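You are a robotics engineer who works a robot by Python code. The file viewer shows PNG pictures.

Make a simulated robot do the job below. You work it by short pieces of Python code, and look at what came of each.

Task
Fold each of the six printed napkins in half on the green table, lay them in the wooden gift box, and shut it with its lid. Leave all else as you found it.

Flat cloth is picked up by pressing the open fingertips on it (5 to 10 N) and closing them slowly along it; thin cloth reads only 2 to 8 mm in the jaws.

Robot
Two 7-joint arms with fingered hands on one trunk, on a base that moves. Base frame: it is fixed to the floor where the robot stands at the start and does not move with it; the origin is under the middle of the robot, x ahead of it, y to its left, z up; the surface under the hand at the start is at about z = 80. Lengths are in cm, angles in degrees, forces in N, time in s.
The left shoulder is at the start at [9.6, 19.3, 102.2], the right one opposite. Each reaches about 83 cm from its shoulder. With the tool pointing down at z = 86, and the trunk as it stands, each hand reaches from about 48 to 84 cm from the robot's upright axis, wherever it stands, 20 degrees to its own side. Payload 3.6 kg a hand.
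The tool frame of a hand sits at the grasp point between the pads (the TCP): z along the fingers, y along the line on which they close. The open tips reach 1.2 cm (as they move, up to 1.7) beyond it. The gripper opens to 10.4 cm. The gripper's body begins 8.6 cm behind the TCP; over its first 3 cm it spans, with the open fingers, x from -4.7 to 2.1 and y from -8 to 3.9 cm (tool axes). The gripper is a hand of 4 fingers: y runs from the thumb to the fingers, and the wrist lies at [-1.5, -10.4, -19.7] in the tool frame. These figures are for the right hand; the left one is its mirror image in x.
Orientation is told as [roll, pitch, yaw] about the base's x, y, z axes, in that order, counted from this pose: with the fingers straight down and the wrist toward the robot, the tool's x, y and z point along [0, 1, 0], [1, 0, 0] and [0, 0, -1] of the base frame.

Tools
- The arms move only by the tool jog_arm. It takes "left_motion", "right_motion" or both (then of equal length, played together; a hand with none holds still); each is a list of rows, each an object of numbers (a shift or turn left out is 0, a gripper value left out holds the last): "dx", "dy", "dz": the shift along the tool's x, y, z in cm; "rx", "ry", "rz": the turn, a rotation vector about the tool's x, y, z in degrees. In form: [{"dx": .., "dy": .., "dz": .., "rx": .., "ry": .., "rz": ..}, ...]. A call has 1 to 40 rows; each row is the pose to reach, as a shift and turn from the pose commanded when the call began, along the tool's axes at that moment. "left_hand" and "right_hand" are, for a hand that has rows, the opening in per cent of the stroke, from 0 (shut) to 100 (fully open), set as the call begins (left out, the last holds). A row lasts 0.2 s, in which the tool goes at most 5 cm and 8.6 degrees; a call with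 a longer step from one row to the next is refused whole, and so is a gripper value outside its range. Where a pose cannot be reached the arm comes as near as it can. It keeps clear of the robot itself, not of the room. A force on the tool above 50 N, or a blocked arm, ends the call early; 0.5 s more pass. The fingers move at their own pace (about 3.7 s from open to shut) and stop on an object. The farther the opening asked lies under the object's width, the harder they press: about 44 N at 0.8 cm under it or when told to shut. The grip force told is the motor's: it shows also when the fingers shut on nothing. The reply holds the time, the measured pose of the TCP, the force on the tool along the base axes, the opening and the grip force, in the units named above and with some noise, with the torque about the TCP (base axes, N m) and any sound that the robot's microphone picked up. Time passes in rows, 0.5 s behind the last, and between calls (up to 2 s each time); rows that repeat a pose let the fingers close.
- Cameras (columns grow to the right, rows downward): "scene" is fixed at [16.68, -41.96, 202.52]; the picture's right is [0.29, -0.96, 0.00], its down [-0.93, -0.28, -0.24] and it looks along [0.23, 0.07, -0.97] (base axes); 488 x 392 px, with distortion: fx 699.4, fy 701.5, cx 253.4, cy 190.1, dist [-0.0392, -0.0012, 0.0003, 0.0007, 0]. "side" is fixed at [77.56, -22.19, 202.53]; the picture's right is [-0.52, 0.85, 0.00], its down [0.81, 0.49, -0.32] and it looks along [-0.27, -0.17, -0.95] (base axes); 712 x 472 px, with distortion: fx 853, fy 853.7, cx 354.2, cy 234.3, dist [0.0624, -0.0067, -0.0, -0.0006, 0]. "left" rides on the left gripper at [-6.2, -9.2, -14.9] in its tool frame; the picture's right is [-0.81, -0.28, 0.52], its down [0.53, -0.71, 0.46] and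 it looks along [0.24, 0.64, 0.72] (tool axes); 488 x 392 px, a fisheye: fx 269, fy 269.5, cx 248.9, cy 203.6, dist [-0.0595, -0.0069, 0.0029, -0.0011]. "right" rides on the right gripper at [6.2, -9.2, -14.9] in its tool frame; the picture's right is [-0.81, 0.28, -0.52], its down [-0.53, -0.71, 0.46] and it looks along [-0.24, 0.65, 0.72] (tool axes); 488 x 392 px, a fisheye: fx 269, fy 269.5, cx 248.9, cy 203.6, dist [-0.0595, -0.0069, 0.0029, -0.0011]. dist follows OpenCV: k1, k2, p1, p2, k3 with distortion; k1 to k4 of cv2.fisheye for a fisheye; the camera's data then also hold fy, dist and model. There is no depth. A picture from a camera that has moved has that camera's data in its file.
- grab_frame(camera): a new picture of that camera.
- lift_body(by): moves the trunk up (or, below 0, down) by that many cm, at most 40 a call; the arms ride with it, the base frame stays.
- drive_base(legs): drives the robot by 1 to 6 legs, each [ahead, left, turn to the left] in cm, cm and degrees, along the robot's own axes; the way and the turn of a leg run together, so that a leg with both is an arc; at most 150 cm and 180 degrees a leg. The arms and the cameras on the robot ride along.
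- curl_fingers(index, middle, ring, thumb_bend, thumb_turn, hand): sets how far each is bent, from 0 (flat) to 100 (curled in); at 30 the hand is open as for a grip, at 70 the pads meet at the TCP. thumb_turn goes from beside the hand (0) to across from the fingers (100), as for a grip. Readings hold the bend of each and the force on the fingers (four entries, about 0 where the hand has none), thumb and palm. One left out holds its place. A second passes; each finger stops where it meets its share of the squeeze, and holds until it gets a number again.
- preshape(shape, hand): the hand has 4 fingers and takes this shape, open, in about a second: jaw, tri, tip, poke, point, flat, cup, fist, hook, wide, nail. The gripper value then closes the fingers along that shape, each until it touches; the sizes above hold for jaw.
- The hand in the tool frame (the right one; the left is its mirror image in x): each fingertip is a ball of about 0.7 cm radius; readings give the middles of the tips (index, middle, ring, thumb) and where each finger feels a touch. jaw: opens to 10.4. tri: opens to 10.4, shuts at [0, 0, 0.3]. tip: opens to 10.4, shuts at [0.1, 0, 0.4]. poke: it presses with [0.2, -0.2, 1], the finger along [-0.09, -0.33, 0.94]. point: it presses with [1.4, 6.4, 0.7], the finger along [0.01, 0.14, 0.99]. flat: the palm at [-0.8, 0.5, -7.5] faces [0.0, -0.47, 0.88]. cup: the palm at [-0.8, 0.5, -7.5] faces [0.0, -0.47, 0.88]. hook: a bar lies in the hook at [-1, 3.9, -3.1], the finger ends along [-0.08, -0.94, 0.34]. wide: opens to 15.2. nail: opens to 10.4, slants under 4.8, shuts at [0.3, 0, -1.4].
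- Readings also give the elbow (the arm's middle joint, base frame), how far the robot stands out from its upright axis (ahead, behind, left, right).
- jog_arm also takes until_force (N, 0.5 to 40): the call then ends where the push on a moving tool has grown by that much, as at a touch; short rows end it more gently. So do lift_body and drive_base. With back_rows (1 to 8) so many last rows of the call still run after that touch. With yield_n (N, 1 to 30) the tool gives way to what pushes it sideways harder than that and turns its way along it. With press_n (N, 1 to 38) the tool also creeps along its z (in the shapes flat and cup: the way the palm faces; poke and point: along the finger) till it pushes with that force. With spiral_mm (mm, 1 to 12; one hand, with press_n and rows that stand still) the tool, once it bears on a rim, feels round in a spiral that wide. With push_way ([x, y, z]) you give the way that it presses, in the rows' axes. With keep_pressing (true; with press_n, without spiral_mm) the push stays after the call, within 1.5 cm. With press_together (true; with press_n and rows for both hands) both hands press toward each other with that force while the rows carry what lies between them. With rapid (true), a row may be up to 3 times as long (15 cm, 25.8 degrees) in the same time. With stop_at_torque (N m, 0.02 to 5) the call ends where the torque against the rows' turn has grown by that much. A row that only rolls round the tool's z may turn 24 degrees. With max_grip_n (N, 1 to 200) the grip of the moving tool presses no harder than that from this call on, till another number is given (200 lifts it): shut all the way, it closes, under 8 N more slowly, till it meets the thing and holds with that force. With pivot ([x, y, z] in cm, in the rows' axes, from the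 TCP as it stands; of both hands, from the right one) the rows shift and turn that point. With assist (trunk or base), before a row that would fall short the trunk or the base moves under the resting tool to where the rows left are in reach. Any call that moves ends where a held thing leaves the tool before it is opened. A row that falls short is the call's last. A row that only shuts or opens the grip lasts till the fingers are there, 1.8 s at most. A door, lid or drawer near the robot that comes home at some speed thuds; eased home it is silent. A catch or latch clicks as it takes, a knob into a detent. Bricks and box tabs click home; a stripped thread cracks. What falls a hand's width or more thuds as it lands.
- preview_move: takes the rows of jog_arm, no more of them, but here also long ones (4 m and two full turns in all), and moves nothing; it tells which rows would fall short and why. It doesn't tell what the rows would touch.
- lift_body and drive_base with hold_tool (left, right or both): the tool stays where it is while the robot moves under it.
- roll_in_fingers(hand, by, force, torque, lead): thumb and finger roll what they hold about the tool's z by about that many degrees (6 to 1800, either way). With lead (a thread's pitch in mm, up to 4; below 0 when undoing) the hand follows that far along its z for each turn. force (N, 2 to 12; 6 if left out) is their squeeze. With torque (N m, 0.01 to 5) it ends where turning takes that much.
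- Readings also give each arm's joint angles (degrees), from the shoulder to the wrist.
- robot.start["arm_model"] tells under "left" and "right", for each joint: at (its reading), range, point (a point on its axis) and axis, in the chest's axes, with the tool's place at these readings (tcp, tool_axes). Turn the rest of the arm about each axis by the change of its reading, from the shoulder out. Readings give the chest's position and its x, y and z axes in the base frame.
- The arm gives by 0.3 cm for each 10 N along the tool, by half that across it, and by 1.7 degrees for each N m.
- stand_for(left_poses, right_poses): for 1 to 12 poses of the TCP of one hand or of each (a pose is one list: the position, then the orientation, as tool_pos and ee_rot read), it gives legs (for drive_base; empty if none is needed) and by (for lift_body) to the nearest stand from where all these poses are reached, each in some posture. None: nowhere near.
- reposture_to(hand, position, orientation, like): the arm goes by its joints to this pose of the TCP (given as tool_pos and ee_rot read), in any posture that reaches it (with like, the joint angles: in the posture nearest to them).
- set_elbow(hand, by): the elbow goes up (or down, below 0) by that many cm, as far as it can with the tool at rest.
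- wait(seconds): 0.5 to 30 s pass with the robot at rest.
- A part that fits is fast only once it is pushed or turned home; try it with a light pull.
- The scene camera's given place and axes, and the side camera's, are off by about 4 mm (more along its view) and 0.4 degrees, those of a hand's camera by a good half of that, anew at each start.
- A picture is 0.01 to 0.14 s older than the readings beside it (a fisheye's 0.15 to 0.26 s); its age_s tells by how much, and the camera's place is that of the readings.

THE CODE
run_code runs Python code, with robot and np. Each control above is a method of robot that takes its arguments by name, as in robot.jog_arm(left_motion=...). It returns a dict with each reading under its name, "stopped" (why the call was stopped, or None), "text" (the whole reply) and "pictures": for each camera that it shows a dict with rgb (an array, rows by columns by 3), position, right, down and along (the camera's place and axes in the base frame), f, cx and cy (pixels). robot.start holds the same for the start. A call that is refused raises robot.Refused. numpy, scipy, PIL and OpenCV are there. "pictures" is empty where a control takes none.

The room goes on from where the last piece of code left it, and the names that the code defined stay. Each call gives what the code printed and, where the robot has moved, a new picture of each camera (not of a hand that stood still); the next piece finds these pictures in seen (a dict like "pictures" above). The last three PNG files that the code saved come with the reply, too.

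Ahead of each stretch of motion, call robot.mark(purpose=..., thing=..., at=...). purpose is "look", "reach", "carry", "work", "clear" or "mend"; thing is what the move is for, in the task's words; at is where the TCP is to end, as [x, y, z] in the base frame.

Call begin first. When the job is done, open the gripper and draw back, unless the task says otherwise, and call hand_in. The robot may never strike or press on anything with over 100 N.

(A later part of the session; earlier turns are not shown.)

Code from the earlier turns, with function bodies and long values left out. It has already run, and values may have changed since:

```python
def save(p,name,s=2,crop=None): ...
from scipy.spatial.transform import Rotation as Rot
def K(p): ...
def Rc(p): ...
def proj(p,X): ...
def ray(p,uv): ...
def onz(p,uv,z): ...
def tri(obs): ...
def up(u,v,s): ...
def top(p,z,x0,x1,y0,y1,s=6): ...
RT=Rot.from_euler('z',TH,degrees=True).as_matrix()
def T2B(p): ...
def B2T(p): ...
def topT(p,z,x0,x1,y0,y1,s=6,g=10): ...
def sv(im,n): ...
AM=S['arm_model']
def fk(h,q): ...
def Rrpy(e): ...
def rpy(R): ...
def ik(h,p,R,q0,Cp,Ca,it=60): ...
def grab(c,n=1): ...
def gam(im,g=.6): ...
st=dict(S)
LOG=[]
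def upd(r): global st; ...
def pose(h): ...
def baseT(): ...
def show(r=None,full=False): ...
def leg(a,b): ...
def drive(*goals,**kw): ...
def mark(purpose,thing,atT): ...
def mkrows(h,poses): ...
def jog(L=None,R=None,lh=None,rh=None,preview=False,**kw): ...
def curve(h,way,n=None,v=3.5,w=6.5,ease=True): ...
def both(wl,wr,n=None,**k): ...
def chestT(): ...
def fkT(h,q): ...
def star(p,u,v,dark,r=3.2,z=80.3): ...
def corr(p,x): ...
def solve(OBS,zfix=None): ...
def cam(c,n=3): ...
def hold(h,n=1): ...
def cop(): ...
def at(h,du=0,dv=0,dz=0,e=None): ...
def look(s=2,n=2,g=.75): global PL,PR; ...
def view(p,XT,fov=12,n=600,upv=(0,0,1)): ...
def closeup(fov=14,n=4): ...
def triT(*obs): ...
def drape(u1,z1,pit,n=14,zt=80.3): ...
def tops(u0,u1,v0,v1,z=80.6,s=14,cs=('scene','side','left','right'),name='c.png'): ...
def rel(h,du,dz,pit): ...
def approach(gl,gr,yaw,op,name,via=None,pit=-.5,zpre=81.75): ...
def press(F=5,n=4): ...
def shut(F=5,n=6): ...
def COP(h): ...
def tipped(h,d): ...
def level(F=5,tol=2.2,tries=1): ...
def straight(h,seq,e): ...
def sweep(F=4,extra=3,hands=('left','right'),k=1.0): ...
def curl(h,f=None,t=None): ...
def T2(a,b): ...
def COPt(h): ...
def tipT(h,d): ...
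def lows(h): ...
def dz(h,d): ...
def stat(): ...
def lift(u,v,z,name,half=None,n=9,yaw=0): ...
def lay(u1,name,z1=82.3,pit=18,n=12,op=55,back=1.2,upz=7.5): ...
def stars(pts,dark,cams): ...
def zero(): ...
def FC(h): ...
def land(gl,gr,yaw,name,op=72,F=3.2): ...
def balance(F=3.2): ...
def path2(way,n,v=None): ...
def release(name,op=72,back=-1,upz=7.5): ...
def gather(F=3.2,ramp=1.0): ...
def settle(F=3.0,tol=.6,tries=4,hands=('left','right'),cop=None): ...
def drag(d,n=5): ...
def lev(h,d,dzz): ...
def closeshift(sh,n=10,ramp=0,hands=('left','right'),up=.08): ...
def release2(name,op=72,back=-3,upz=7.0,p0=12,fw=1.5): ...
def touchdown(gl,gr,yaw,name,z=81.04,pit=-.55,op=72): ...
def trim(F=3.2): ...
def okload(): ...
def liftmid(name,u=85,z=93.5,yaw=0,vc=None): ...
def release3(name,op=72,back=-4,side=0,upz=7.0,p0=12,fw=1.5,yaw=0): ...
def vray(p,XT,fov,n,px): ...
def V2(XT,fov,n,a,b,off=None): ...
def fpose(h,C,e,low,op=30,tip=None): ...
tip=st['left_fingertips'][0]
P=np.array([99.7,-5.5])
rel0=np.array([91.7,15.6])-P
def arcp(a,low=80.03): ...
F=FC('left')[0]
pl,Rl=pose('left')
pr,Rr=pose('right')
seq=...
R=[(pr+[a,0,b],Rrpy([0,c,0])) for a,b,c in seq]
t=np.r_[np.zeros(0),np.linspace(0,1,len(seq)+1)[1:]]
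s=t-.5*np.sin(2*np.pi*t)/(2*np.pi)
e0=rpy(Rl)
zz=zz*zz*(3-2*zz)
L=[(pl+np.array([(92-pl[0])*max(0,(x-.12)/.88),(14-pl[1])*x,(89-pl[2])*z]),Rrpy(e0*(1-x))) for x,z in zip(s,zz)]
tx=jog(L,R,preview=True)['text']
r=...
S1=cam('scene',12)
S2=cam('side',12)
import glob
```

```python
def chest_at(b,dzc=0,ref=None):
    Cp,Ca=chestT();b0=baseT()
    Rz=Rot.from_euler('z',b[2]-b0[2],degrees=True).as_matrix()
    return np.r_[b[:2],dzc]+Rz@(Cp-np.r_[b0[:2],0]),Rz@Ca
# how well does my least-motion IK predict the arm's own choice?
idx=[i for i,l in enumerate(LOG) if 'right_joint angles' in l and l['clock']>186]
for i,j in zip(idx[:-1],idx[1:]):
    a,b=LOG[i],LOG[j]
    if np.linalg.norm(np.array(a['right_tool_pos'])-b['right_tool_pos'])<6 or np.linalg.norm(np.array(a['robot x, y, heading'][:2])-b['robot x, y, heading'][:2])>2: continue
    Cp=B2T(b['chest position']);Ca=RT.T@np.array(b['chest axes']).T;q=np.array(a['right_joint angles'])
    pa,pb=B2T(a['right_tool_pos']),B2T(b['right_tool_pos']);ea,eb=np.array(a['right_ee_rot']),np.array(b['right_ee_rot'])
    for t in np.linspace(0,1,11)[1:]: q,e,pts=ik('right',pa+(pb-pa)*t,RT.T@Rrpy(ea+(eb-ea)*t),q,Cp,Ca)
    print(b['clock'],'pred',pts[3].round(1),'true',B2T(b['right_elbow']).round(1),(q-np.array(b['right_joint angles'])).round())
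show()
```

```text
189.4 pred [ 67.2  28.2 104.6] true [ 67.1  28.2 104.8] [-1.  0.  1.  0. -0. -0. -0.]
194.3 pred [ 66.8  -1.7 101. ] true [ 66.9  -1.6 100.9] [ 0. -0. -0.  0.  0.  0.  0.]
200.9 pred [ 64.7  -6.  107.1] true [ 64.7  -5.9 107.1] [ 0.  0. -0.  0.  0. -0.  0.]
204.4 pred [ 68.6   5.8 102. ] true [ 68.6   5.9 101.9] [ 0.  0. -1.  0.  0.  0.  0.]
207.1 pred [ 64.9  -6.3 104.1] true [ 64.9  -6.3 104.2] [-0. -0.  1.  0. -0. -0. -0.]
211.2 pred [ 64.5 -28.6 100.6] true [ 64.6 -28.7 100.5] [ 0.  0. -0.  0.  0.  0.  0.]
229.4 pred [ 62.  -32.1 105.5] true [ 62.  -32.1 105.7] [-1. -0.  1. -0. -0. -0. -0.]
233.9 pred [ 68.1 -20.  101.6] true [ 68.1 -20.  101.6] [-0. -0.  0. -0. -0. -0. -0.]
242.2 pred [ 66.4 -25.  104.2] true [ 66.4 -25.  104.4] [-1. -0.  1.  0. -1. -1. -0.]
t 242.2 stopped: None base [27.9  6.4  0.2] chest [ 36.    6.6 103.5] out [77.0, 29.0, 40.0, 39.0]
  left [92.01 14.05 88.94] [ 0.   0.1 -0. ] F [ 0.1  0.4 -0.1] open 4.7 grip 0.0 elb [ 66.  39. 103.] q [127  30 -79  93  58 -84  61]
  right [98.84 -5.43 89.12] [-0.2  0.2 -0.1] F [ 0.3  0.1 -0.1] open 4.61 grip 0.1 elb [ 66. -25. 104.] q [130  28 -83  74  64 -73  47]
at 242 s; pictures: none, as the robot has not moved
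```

```python
def simpath(b,ways,q0=None,dzc=0,step=4.,start=None):
    """ways: {hand:[[u,v,z,r,p,y],..]} in T; starts from q0 (or the present joints) at stand b"""
    Cp,Ca=chest_at(np.array(b,float),dzc);out={}
    for h,W in ways.items():
        q=np.array(st[h+'_joint angles'] if q0 is None else q0[h],float);rg=np.array(AM[h]['range'])
        p,R,_,_=fk(h,q);cur=np.r_[Ca@p+Cp,rpy(Ca@R)];E=[];mg=99;err=0;Q=[];PT=[]
        for w in W:
            w=np.array(w,float);n=int(max(np.linalg.norm(w[:3]-cur[:3])/step,np.abs(w[3:]-cur[3:]).max()/7))+1
            for t in np.arange(1,n+1)/n:
                x=cur+(w-cur)*t;q,e,pts=ik(h,x[:3],Rrpy(x[3:]),q,Cp,Ca,it=12)
                err=max(err,e);mg=min(mg,np.minimum(q-rg[:,0],rg[:,1]-q).min());E.append(pts[3]);PT.append(pts)
            cur=w;Q.append(q.copy())
        out[h]=dict(q=q,E=np.array(E),mg=mg,err=err,Q=Q,PT=np.array(PT))
    return out
def boxway(vc=-31.4,half=8.8,zs=0):
    P=[(52,101,0),(57,96,0),(62,91.5,0),(66.5,86.5+zs*.6,0),(69.5,83+zs,0),(68,96,0)]
    return {h:[[u,vc+s*half,z,0,pi,0] for u,z,pi in P] for h,s in(('left',1),('right',-1))}
# joints for a neutral carry pose, 60 cm ahead
b0=baseT();qc=simpath(b0,{h:[[b0[0]+60,b0[1]+s*8.8,102,0,0,0]] for h,s in(('left',1),('right',-1))})
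qc={h:qc[h]['q'] for h in qc};print(qc)
import time;t0=time.time();res=[]
for hd in(-15,-25,-35):
  for U in(-2,4,10,16):
    for V in(-8,-2,4,10):
        o=simpath([U,V,hd],boxway(),qc,step=6)
        res.append((hd,U,V,round(o['right']['E'][:,1].min(),1),round(o['right']['E'][:,2].min(),1),round(o['left']['mg']),round(o['right']['mg']),round(o['left']['err'],1),round(o['right']['err'],1)))
    if time.time()-t0>100: break
for r_ in res:
    if r_[7]<.5 and r_[8]<.5: print(r_)
print(time.time()-t0)
```

```text
{'left': array([139.6583592 ,  31.19044657, -71.62469634,  93.85410542,
        69.85148851, -96.33953064,  58.20521895]), 'right': array([143.48881012,  32.83920135, -77.06629318,  94.1629194 ,
        73.23924781, -92.75735891,  59.00960671])}
(-15, -2, -8, np.float64(-54.8), np.float64(101.0), 6, 25, np.float64(0.0), np.float64(0.0))
(-15, -2, -2, np.float64(-50.1), np.float64(101.5), 9, 24, np.float64(0.0), np.float64(0.0))
(-15, 4, -8, np.float64(-57.2), np.float64(100.5), 1, 24, np.float64(0.0), np.float64(0.0))
(-15, 4, -2, np.float64(-52.3), np.float64(100.4), 3, 25, np.float64(0.0), np.float64(0.0))
(-15, 4, 4, np.float64(-46.8), np.float64(100.5), 6, 25, np.float64(0.0), np.float64(0.0))
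(-15, 10, -8, np.float64(-58.8), np.float64(100.4), 1, 23, np.float64(0.1), np.float64(0.0))
(-15, 10, -2, np.float64(-53.6), np.float64(100.4), 1, 23, np.float64(0.1), np.float64(0.0))
(-15, 10, 4, np.float64(-47.9), np.float64(100.4), 1, 24, np.float64(0.0), np.float64(0.0))
(-15, 16, -8, np.float64(-59.8), np.float64(100.4), 1, 14, np.float64(0.1), np.float64(0.0))
(-15, 16, -2, np.float64(-54.1), np.float64(100.6), 1, 21, np.float64(0.0), np.float64(0.0))
(-15, 16, 4, np.float64(-48.2), np.float64(100.8), 1, 23, np.float64(0.0), np.float64(0.0))
(-25, 4, -8, np.float64(-56.2), np.float64(100.7), 1, 25, np.float64(0.2), np.float64(0.0))
(-25, 4, -2, np.float64(-51.4), np.float64(100.7), 1, 25, np.float64(0.1), np.float64(0.0))
(-25, 4, 4, np.float64(-46.1), np.float64(101.3), 1, 25, np.float64(0.0), np.float64(0.0))
(-25, 10, -8, np.float64(-58.2), np.float64(100.3), 1, 24, np.float64(0.1), np.float64(0.0))
(-25, 10, -2, np.float64(-53.3), np.float64(100.1), 1, 25, np.float64(0.1), np.float64(0.0))
(-25, 10, 4, np.float64(-47.8), np.float64(100.2), 1, 25, np.float64(0.1), np.float64(0.0))
(-25, 10, 10, np.float64(-41.9), np.float64(100.4), 1, 26, np.float64(0.1), np.float64(0.0))
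(-25, 16, -8, np.float64(-59.6), np.float64(100.1), 1, 20, np.float64(0.1), np.float64(0.0))
(-25, 16, -2, np.float64(-54.2), np.float64(100.0), 1, 24, np.float64(0.1), np.float64(0.0))
(-25, 16, 4, np.float64(-48.5), np.float64(100.0), 1, 25, np.float64(0.1), np.float64(0.0))
(-25, 16, 10, np.float64(-42.5), np.float64(100.1), 1, 25, np.float64(0.1), np.float64(0.0))
(-35, 4, -8, np.float64(-56.1), np.float64(101.4), 1, 14, np.float64(0.3), np.float64(0.0))
(-35, 10, -8, np.float64(-56.9), np.float64(100.5), 1, 24, np.float64(0.2), np.float64(0.0))
(-35, 10, -2, np.float64(-52.0), np.float64(100.4), 1, 25, np.float64(0.1), np.float64(0.0))
(-35, 10, 4, np.float64(-46.6), np.float64(100.5), 1, 25, np.float64(0.2), np.float64(0.0))
(-35, 10, 10, np.float64(-40.8), np.float64(102.2), 1, 1, np.float64(0.2), np.float64(0.2))
(-35, 16, -8, np.float64(-58.7), np.float64(100.2), 1, 23, np.float64(0.2), np.float64(0.0))
(-35, 16, -2, np.float64(-53.5), np.float64(99.9), 1, 24, np.float64(0.1), np.float64(0.0))
(-35, 16, 4, np.float64(-47.9), np.float64(99.8), 1, 25, np.float64(0.1), np.float64(0.0))
(-35, 16, 10, np.float64(-42.0), np.float64(100.0), 1, 25, np.float64(0.1), np.float64(0.0))
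1.092869520187378
at 242 s; pictures: none, as the robot has not moved
```

```python
def tohere(b,w):
    """a pose [u,v,z,r,p,y] meant for stand b, as the same pose relative to the present stand"""
    b0=baseT();a=np.radians(b0[2]-b[2]);c,s=np.cos(a),np.sin(a)
    d=np.array(w[:2])-b[:2];return [b0[0]+c*d[0]-s*d[1],b0[1]+s*d[0]+c*d[1],w[2],w[3],w[4],w[5]+b0[2]-b[2]]
def prevat(b,ways,pre=True):
    b=np.array(b,float);b0=baseT();M={}
    for h,s in(('left',1),('right',-1)):
        W=([[b0[0]+60,b0[1]+s*8.8,102,0,0,0]] if pre else [])+[tohere(b,w) for w in ways[h]]
        M[h]=[(np.array(w[:3]),Rrpy(w[3:])) for w in W]
    t=jog(M['left'],M['right'],preview=True)['text']
    return '\n'.join(l for l in t.split('\n') if 'fingertips at' not in l)
for hd in(-20,-30,-40,-50):
  for U in(10,16,22):
    for V in(9,13):
        o=simpath([U,V,hd],boxway(),qc,step=5)
        if max(o['left']['err'],o['right']['err'])>.6: continue
        Q=np.array(o['left']['Q']);rg=np.array(AM['left']['range']);m=np.minimum(Q-rg[:,0],rg[:,1]-Q).min(0)
        print(hd,U,V,'elbR v',o['right']['E'][:,1].min().round(1),'mgR',round(o['right']['mg']),'left margins',m.round().astype(int),'|',prevat([U,V,hd],boxway())[:150].replace('\n',' / '))
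```

```text
-20 10 9 elbR v -43.1 mgR 25 left margins [23 11 56 49 95  1 73] | every row is in reach
-20 16 9 elbR v -43.5 mgR 24 left margins [18  9 50 62 86  1 63] | every row is in reach
-20 16 13 elbR v -39.5 mgR 24 left margins [20  1 53 47 93  1 70] | every row is in reach
-20 22 9 elbR v -43.5 mgR 23 left margins [13  4 46 58 78  1 54] | every row is in reach
-30 10 9 elbR v -42.5 mgR 26 left margins [21 25 51 58 87  1 65] | every row is in reach
-30 10 13 elbR v -38.4 mgR 7 left margins [23 18 54 51 94  1 71] | right hand would fall short: row 7 (row 7: the arm is stretched; short by 1.2 cm and 0.0 degrees; no clear posture reaches the last pose from here; it
-30 16 9 elbR v -43.4 mgR 25 left margins [16 21 46 52 79  1 55] | every row is in reach
-30 16 13 elbR v -39.4 mgR 26 left margins [18 14 48 63 84  1 61] | every row is in reach
-30 22 9 elbR v -43.6 mgR 25 left margins [11 15 43 48 71  1 47] | every row is in reach
-30 22 13 elbR v -39.6 mgR 25 left margins [13  9 44 59 76  1 53] | every row is in reach
-40 16 9 elbR v -42.4 mgR 25 left margins [12 33 41 42 73  1 49] | every row is in reach
-40 16 13 elbR v -38.4 mgR 26 left margins [14 27 43 52 77  1 54] | every row is in reach
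-40 22 9 elbR v -43.0 mgR 25 left margins [ 9 27 39 38 66  1 40] | every row is in reach
-40 22 13 elbR v -39.0 mgR 25 left margins [10 21 40 48 70  1 45] | every row is in reach
-50 16 9 elbR v -40.7 mgR 9 left margins [ 8 46 35 33 68  1 44] | every row is in reach
-50 22 9 elbR v -41.5 mgR 25 left margins [ 5 38 34 29 61  1 34] | every row is in reach
-50 22 13 elbR v -37.5 mgR 25 left margins [ 7 33 35 38 65  1 39] | every row is in reach
at 242 s; pictures: scene, side
```

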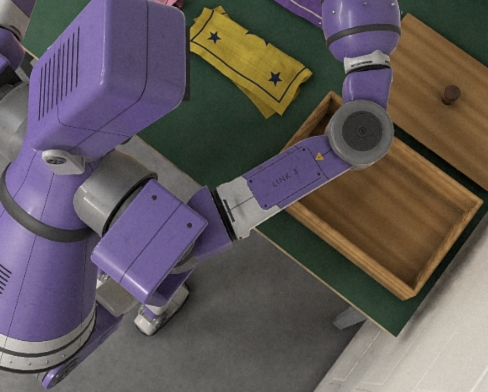

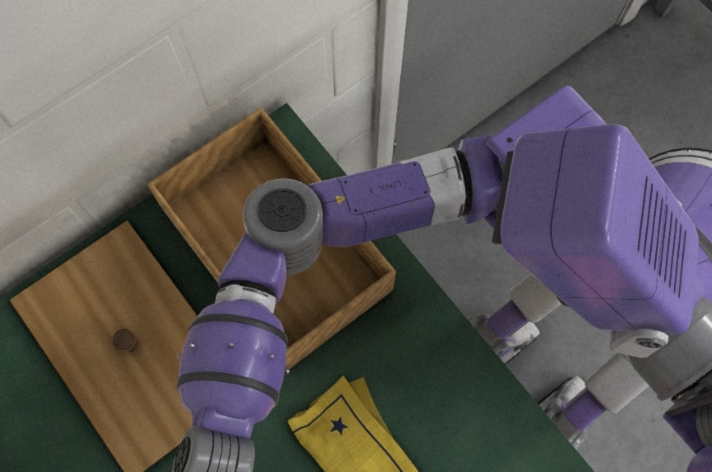

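```python
mark('mend','yellow napkin',[75,15,89])
r=drive([11.5,11.5,0]);print(r['stopped']);show()
look(n=6)
sv(gam(np.hstack([topT(p,80.8,60,88,-14,24,22,5) for p in(PL,PR)]),.7),'c.png')
```

```text
None
t 244.0 stopped: None base [11.6 11.9  0. ] chest [ 19.5  11.8 103.5] out [77.0, 29.0, 40.0, 39.0]
  left [75.56 18.91 88.95] [ 0.   0.1 -0.3] F [-0.2 -0.1 -0.3] open 4.7 grip 0.1 elb [ 50.  44. 103.] q [127  30 -79  93  58 -84  61]
  right [82.25 -0.56 89.09] [-0.2  0.3 -0.3] F [ 0.2  0.4 -0.1] open 4.61 grip 0.0 elb [ 50. -20. 104.] q [130  28 -83  74  64 -73  47]
at 244 s; pictures: scene, right, left, side, a.png, c.png
```

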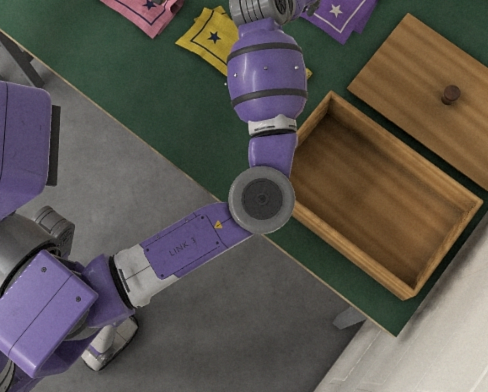

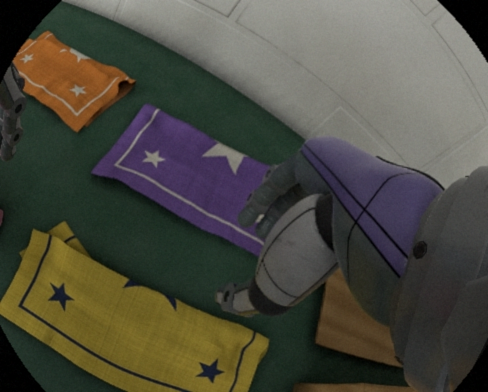

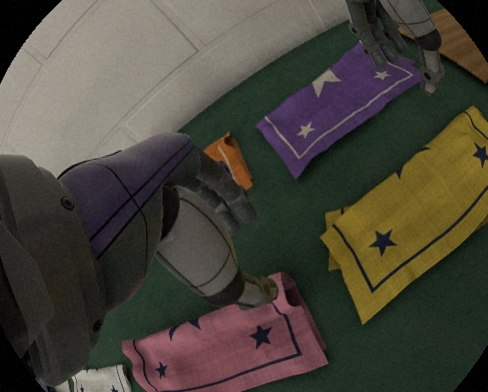

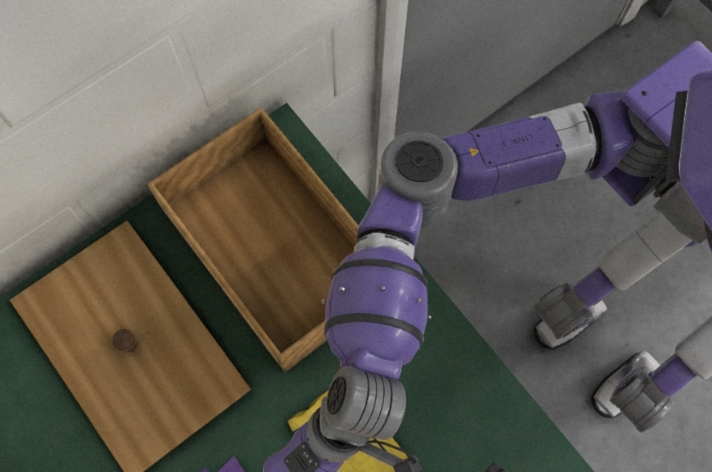

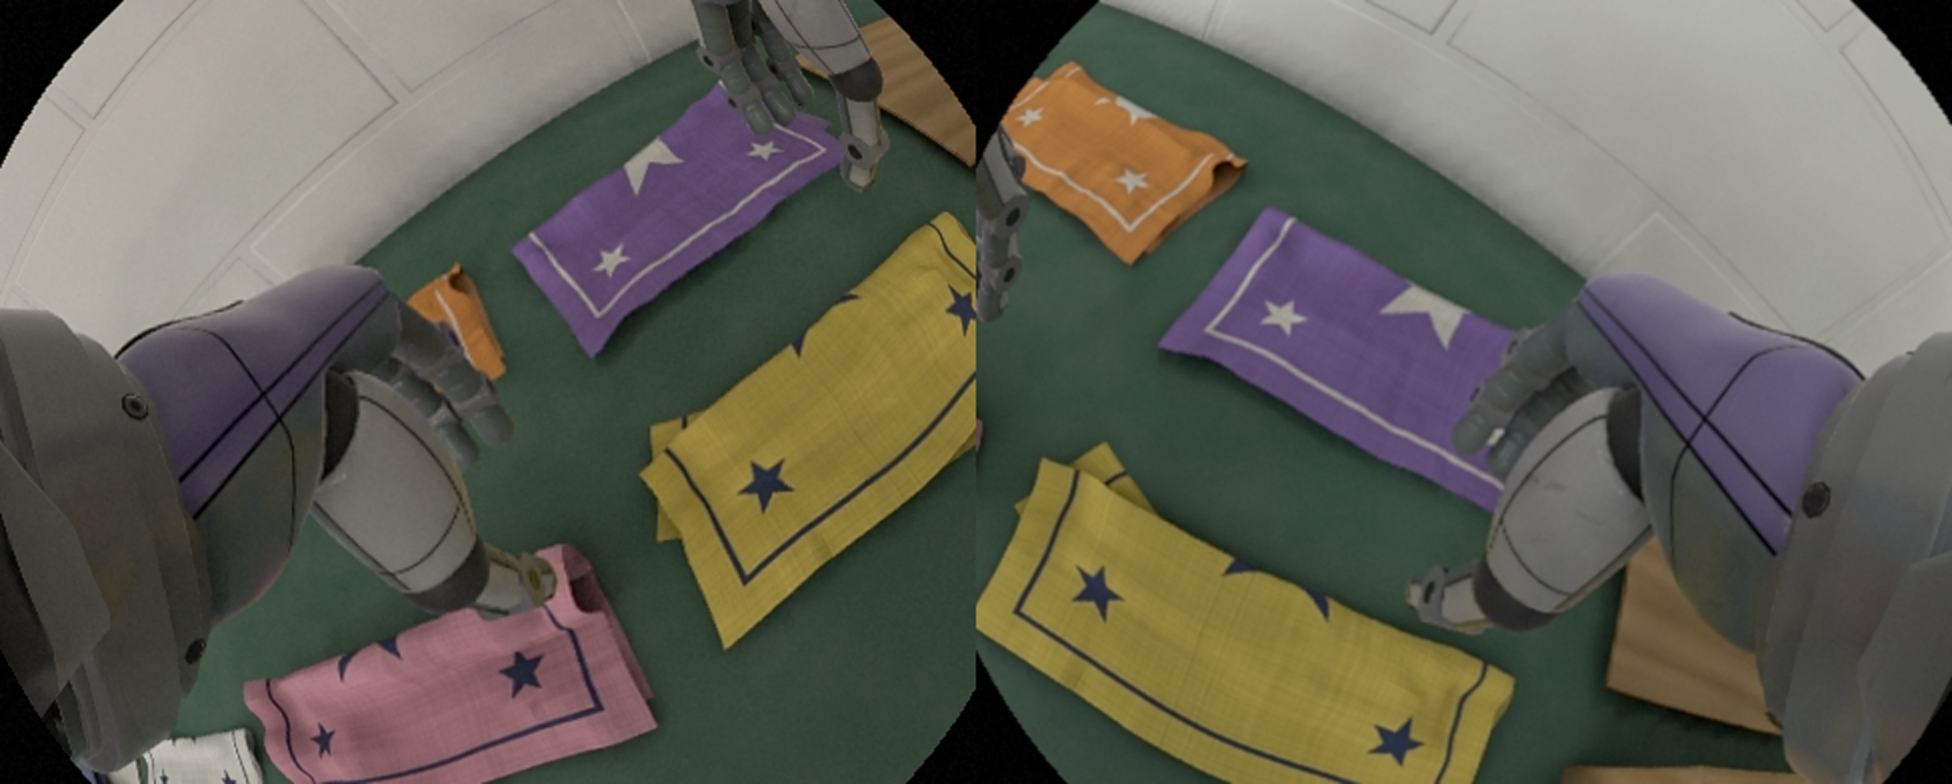

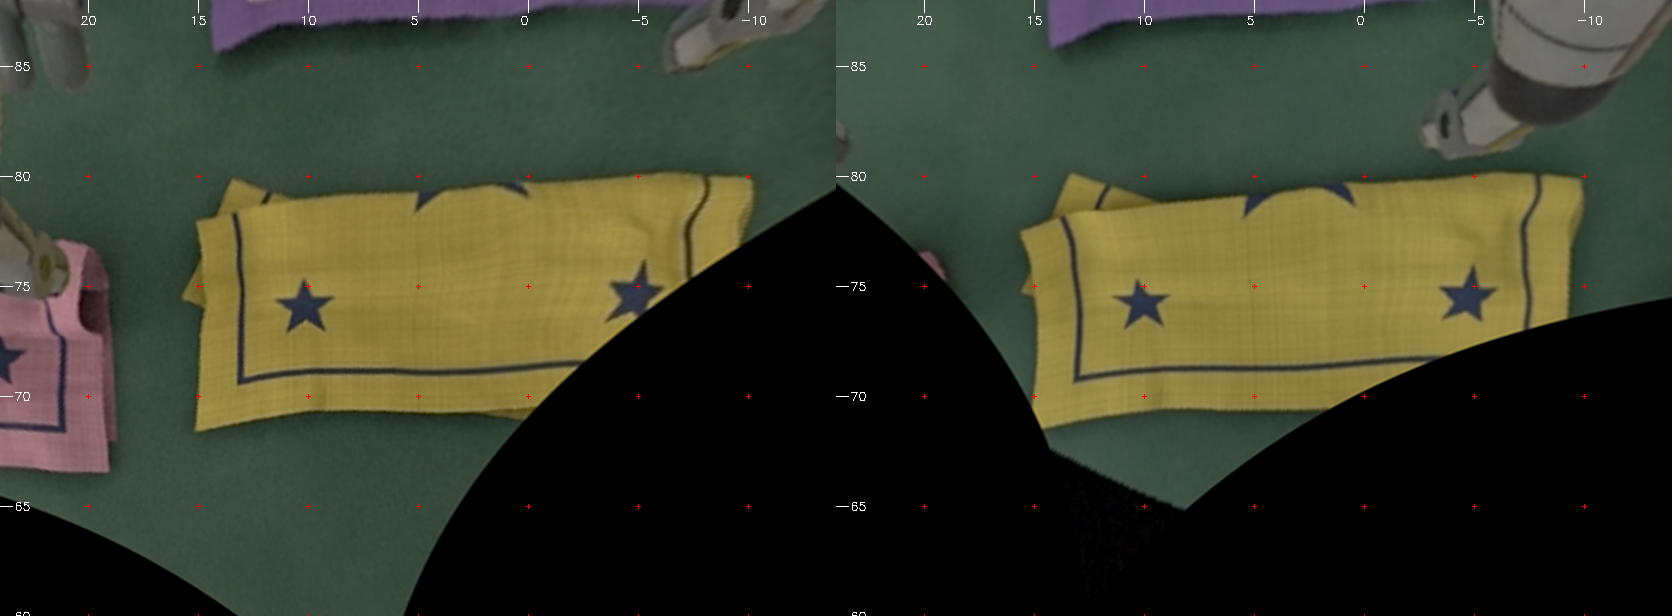

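```python
for nm,a,b in [('line lip L',(667,450),(1075,473)),('lip corner L',(640,475),(1041,459)),('flap corner',(652,427),(1106,443)),('bottom corner',(657,541),(1016,508)),('line crease R',(931,223),(1484,663)),('corner R',(946,211),(1514,681)),('star L low',(799,357),(1222,575)),('star R low',(859,295),(1328,621)),('star L',(767,485),(1096,591)),('star R',(962,305),(1396,742)),('line corner',(746,581),(1019,612))]:
    print(nm,T2(a,b))
sv(gam(np.vstack([np.hstack([view(PL,[77,-6,81],14,600),view(PR,[77,-6,81],14,600)]),np.hstack([view(PL,[76,13,81],14,600),view(PR,[76,13,81],14,600)])]),.65),'b.png')
```

```text
line lip L (array([77.7, 13.3, 81.8]), [array([-0.6, -0.2]), array([0.1, 0.6])])
lip corner L (array([77.1, 14.9, 82.4]), [array([-0.4, -0.1]), array([0.1, 0.5])])
flap corner (array([80.3, 13.4, 80.1]), [array([-0.6, -0.2]), array([0.1, 0.7])])
bottom corner (array([74.8, 15.8, 79.9]), [array([0.4, 0.1]), array([-0.1, -0.4])])
line crease R (array([79.8, -7.8, 81.1]), [array([-1.4, -0. ]), array([0.9, 1.7])])
corner R (array([79.5, -9.5, 81.3]), [array([-0.4,  0. ]), array([0.3, 0.4])])
star L low (array([77.9,  5.5, 81.7]), [array([-0.4, -0.1]), array([0.1, 0.5])])
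star R low (array([78.4,  0.7, 82.2]), [array([0., 0.]), array([-0., -0.])])
star L (array([74.1, 10.1, 80.3]), [array([-0.7, -0.2]), array([0.2, 0.8])])
star R (array([74.5, -4.3, 81.6]), [array([-0.1,  0. ]), array([0.1, 0.1])])
line corner (array([70.8, 13.1, 80.2]), [array([-0.3, -0.1]), array([0.1, 0.4])])
at 244 s; pictures: b.png
```

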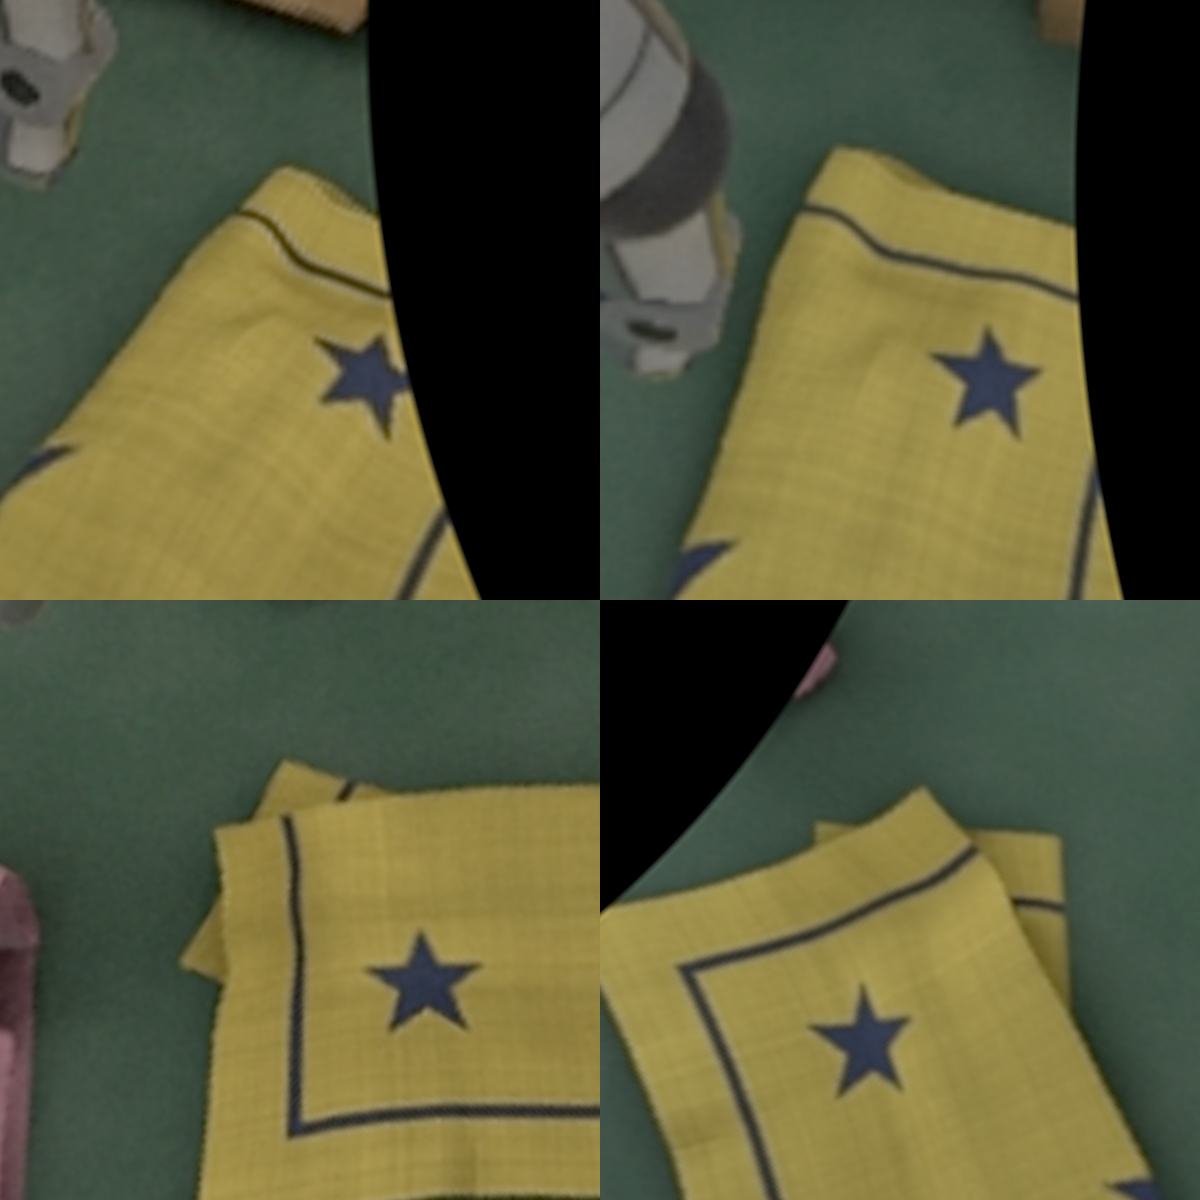

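```python
zero()
g=fpose('left',(69.7,13.9),[5,16,0],80.75,tip=[-.6,2.3,.38])
mark('mend','yellow napkin',[77.1,-5.6,81.4])
L,R=both([[g[0]+1.5,g[1]+.8,85.3,3.5,12,0],list(g)],[[77.8,-5.1,85.2,0,1.5,2],[77.1,-5.6,81.4,0,2,2]],n=9)
r=jog(L,R,lh=30,rh=55,max_grip_n=10);print(r['stopped'],FC('left'),FC('right'));stat();look(n=4)
sv(gam(np.hstack([view(PL,[77,-6,81],14,700),view(PR,[77,-6,81],14,700)]),.65),'b.png')
```

```text
None (0.3, -1.9) (0.1, 0.6)
   left [67.54 14.47 82.5 ] [ 4.9 16.1  0.1] F [-0.1  0.4  0. ] cop 0.4 lows [80.79 80.86 81.34 82.15] ff [0.0, 0.0, 0.0, 0.1, 0.0, 0.0]
   right [77.08 -5.59 81.37] [0.  2.1 1.7] F [0.  0.2 0. ] cop 0.0 lows [80.13 80.1  80.59 80.51] ff [0.0, 0.0, 0.0, 0.1, 0.1, 0.0]
at 246 s; pictures: scene, right, left, side, a.png, b.png
```

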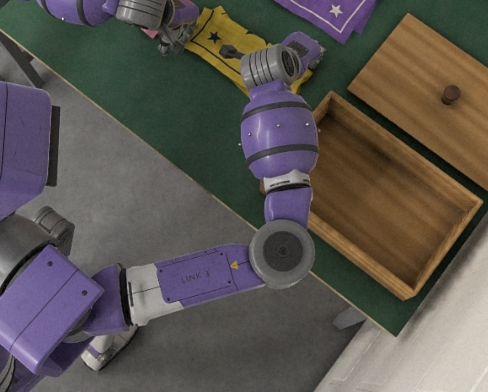

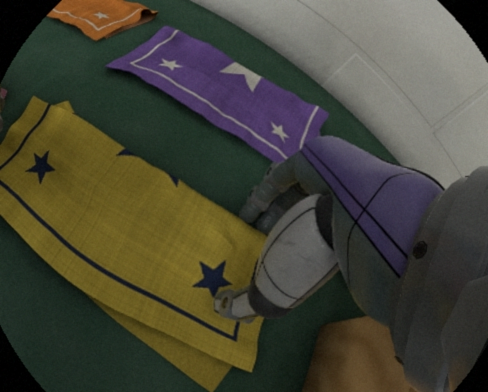

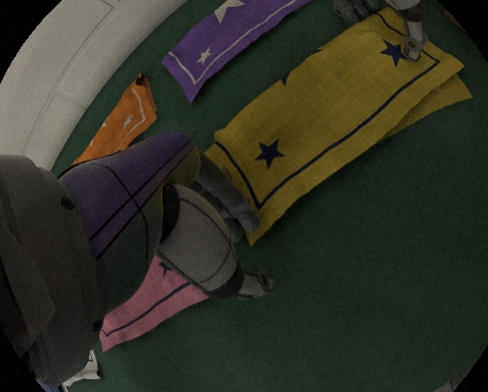

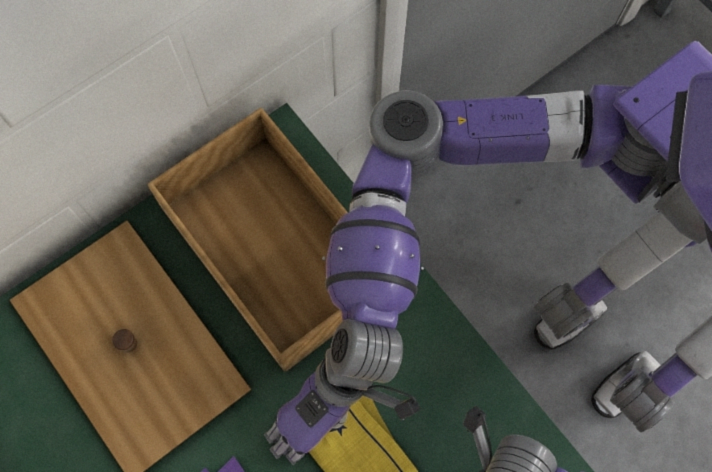

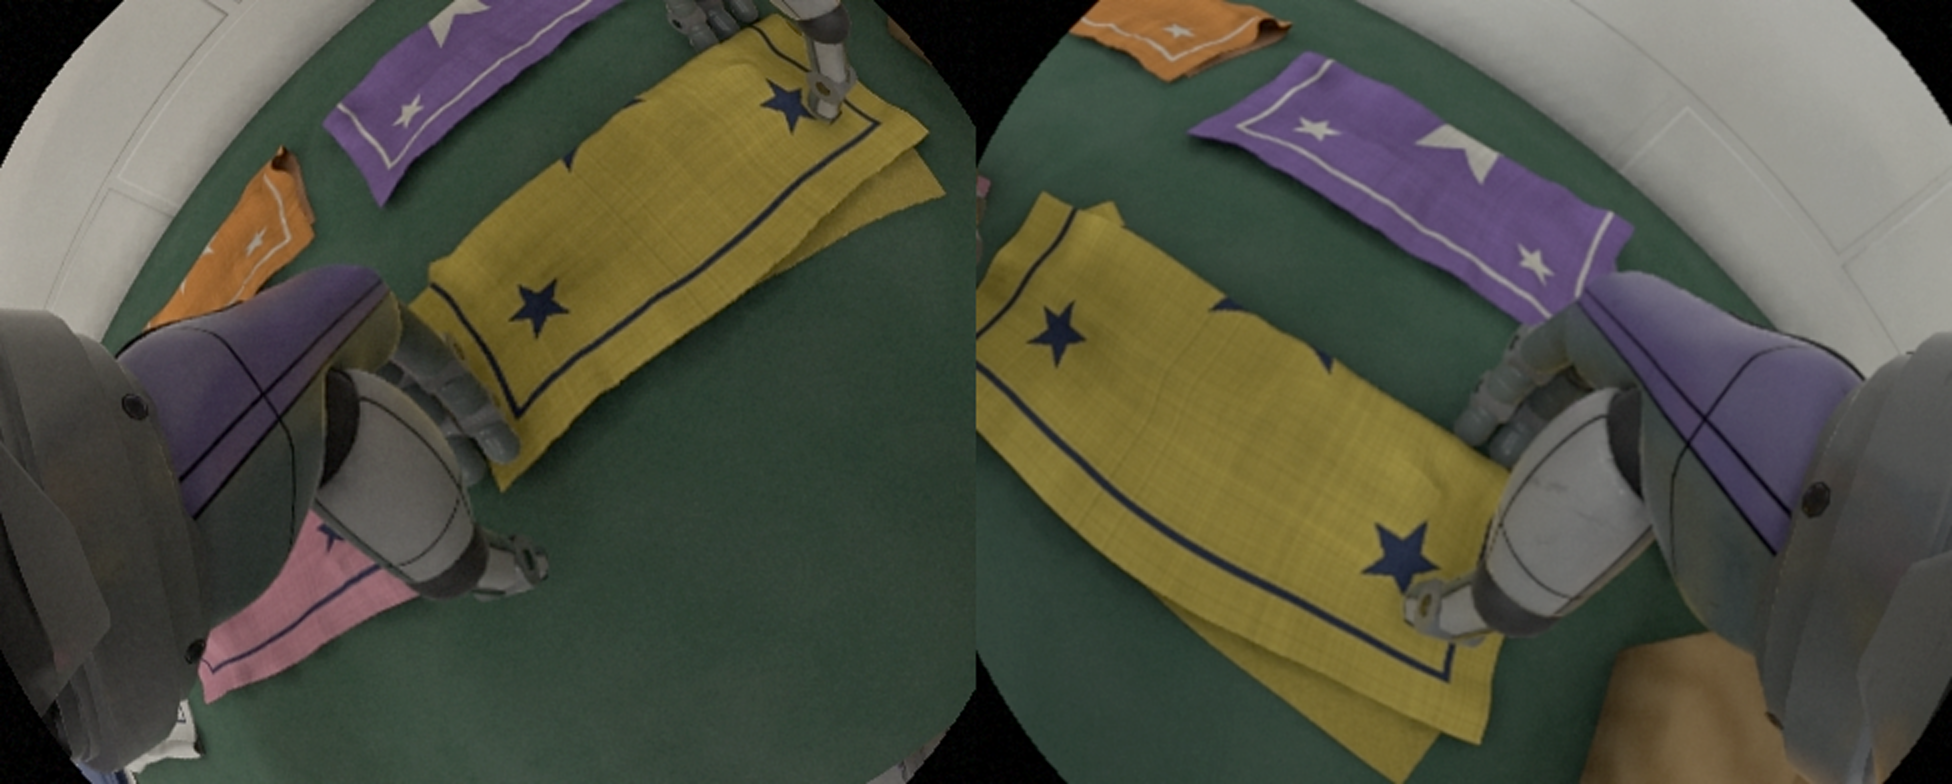

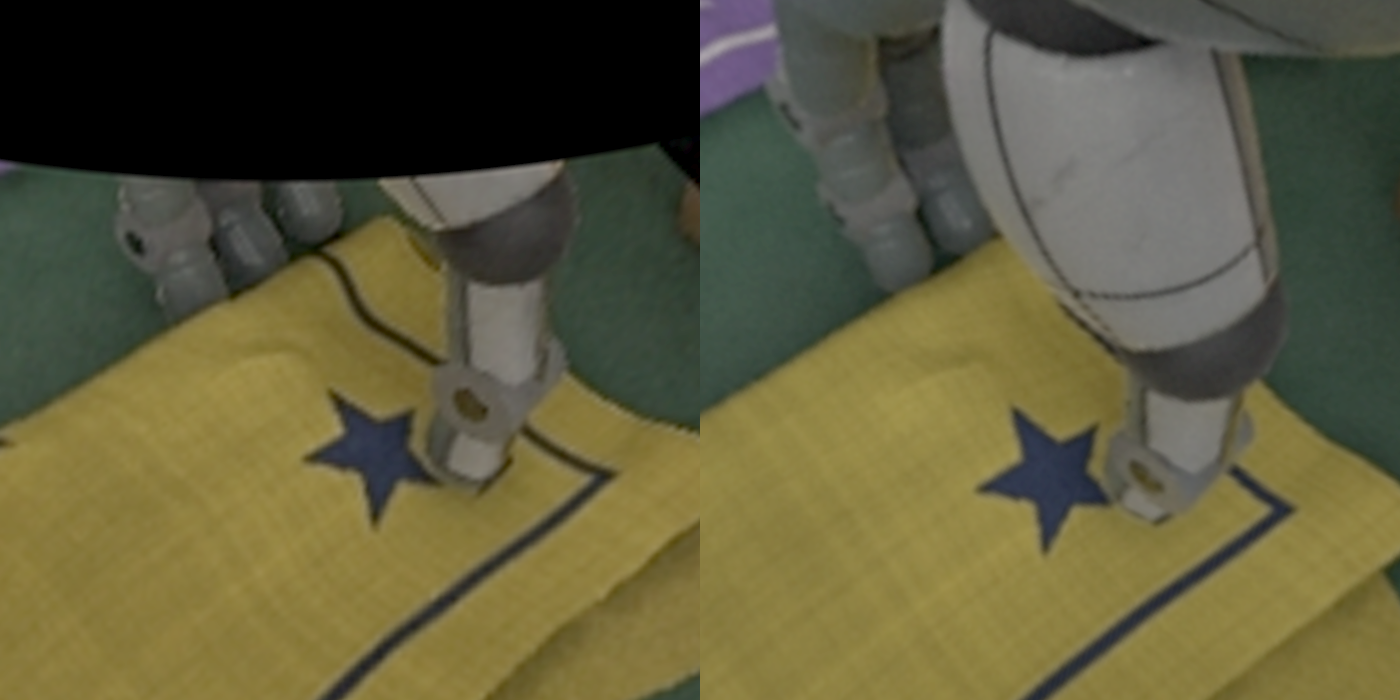

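```python
def scooprows(h,S=(-.15,-.45,-.8,-1.0,-1.0,-.8,-.5,-.25,-.08,0,0),up=.0):
    p,R=pose(h);y=R[:,1].copy();y[2]=0;y/=np.linalg.norm(y);n=len(S)
    return [(p+y*s+[0,0,up*min(1,max(0,(i-3)/(n-5)))],R) for i,s in enumerate(S)]
def gapinfo(h):
    t=np.array(st[h+'_fingertips']);return [round(float(np.linalg.norm(t[i]-t[3])),2) for i in(0,1)],round(float(t[3,1]),2),st[h+'_opening'],st[h+'_gripper_force']
mark('work','yellow napkin',[77.1,-5.6,81.4])
r=jog(None,scooprows('right'),rh=0,max_grip_n=10);print(r['stopped'],FC('right'),gapinfo('right'));look(n=4)
sv(gam(np.hstack([view(PL,[77,-6,81],14,700),view(PR,[77,-6,81],14,700)]),.65),'b.png')
sv(gam(np.hstack([topT(p,80.5,60,88,-14,24,22,5) for p in(PL,PR)]),.7),'c.png')
```

```text
None (1.7, 0.7) ([1.61, 1.75], -1.24, 0.0, 10.2)
at 249 s; pictures: scene, right, side, a.png, b.png, c.png
```

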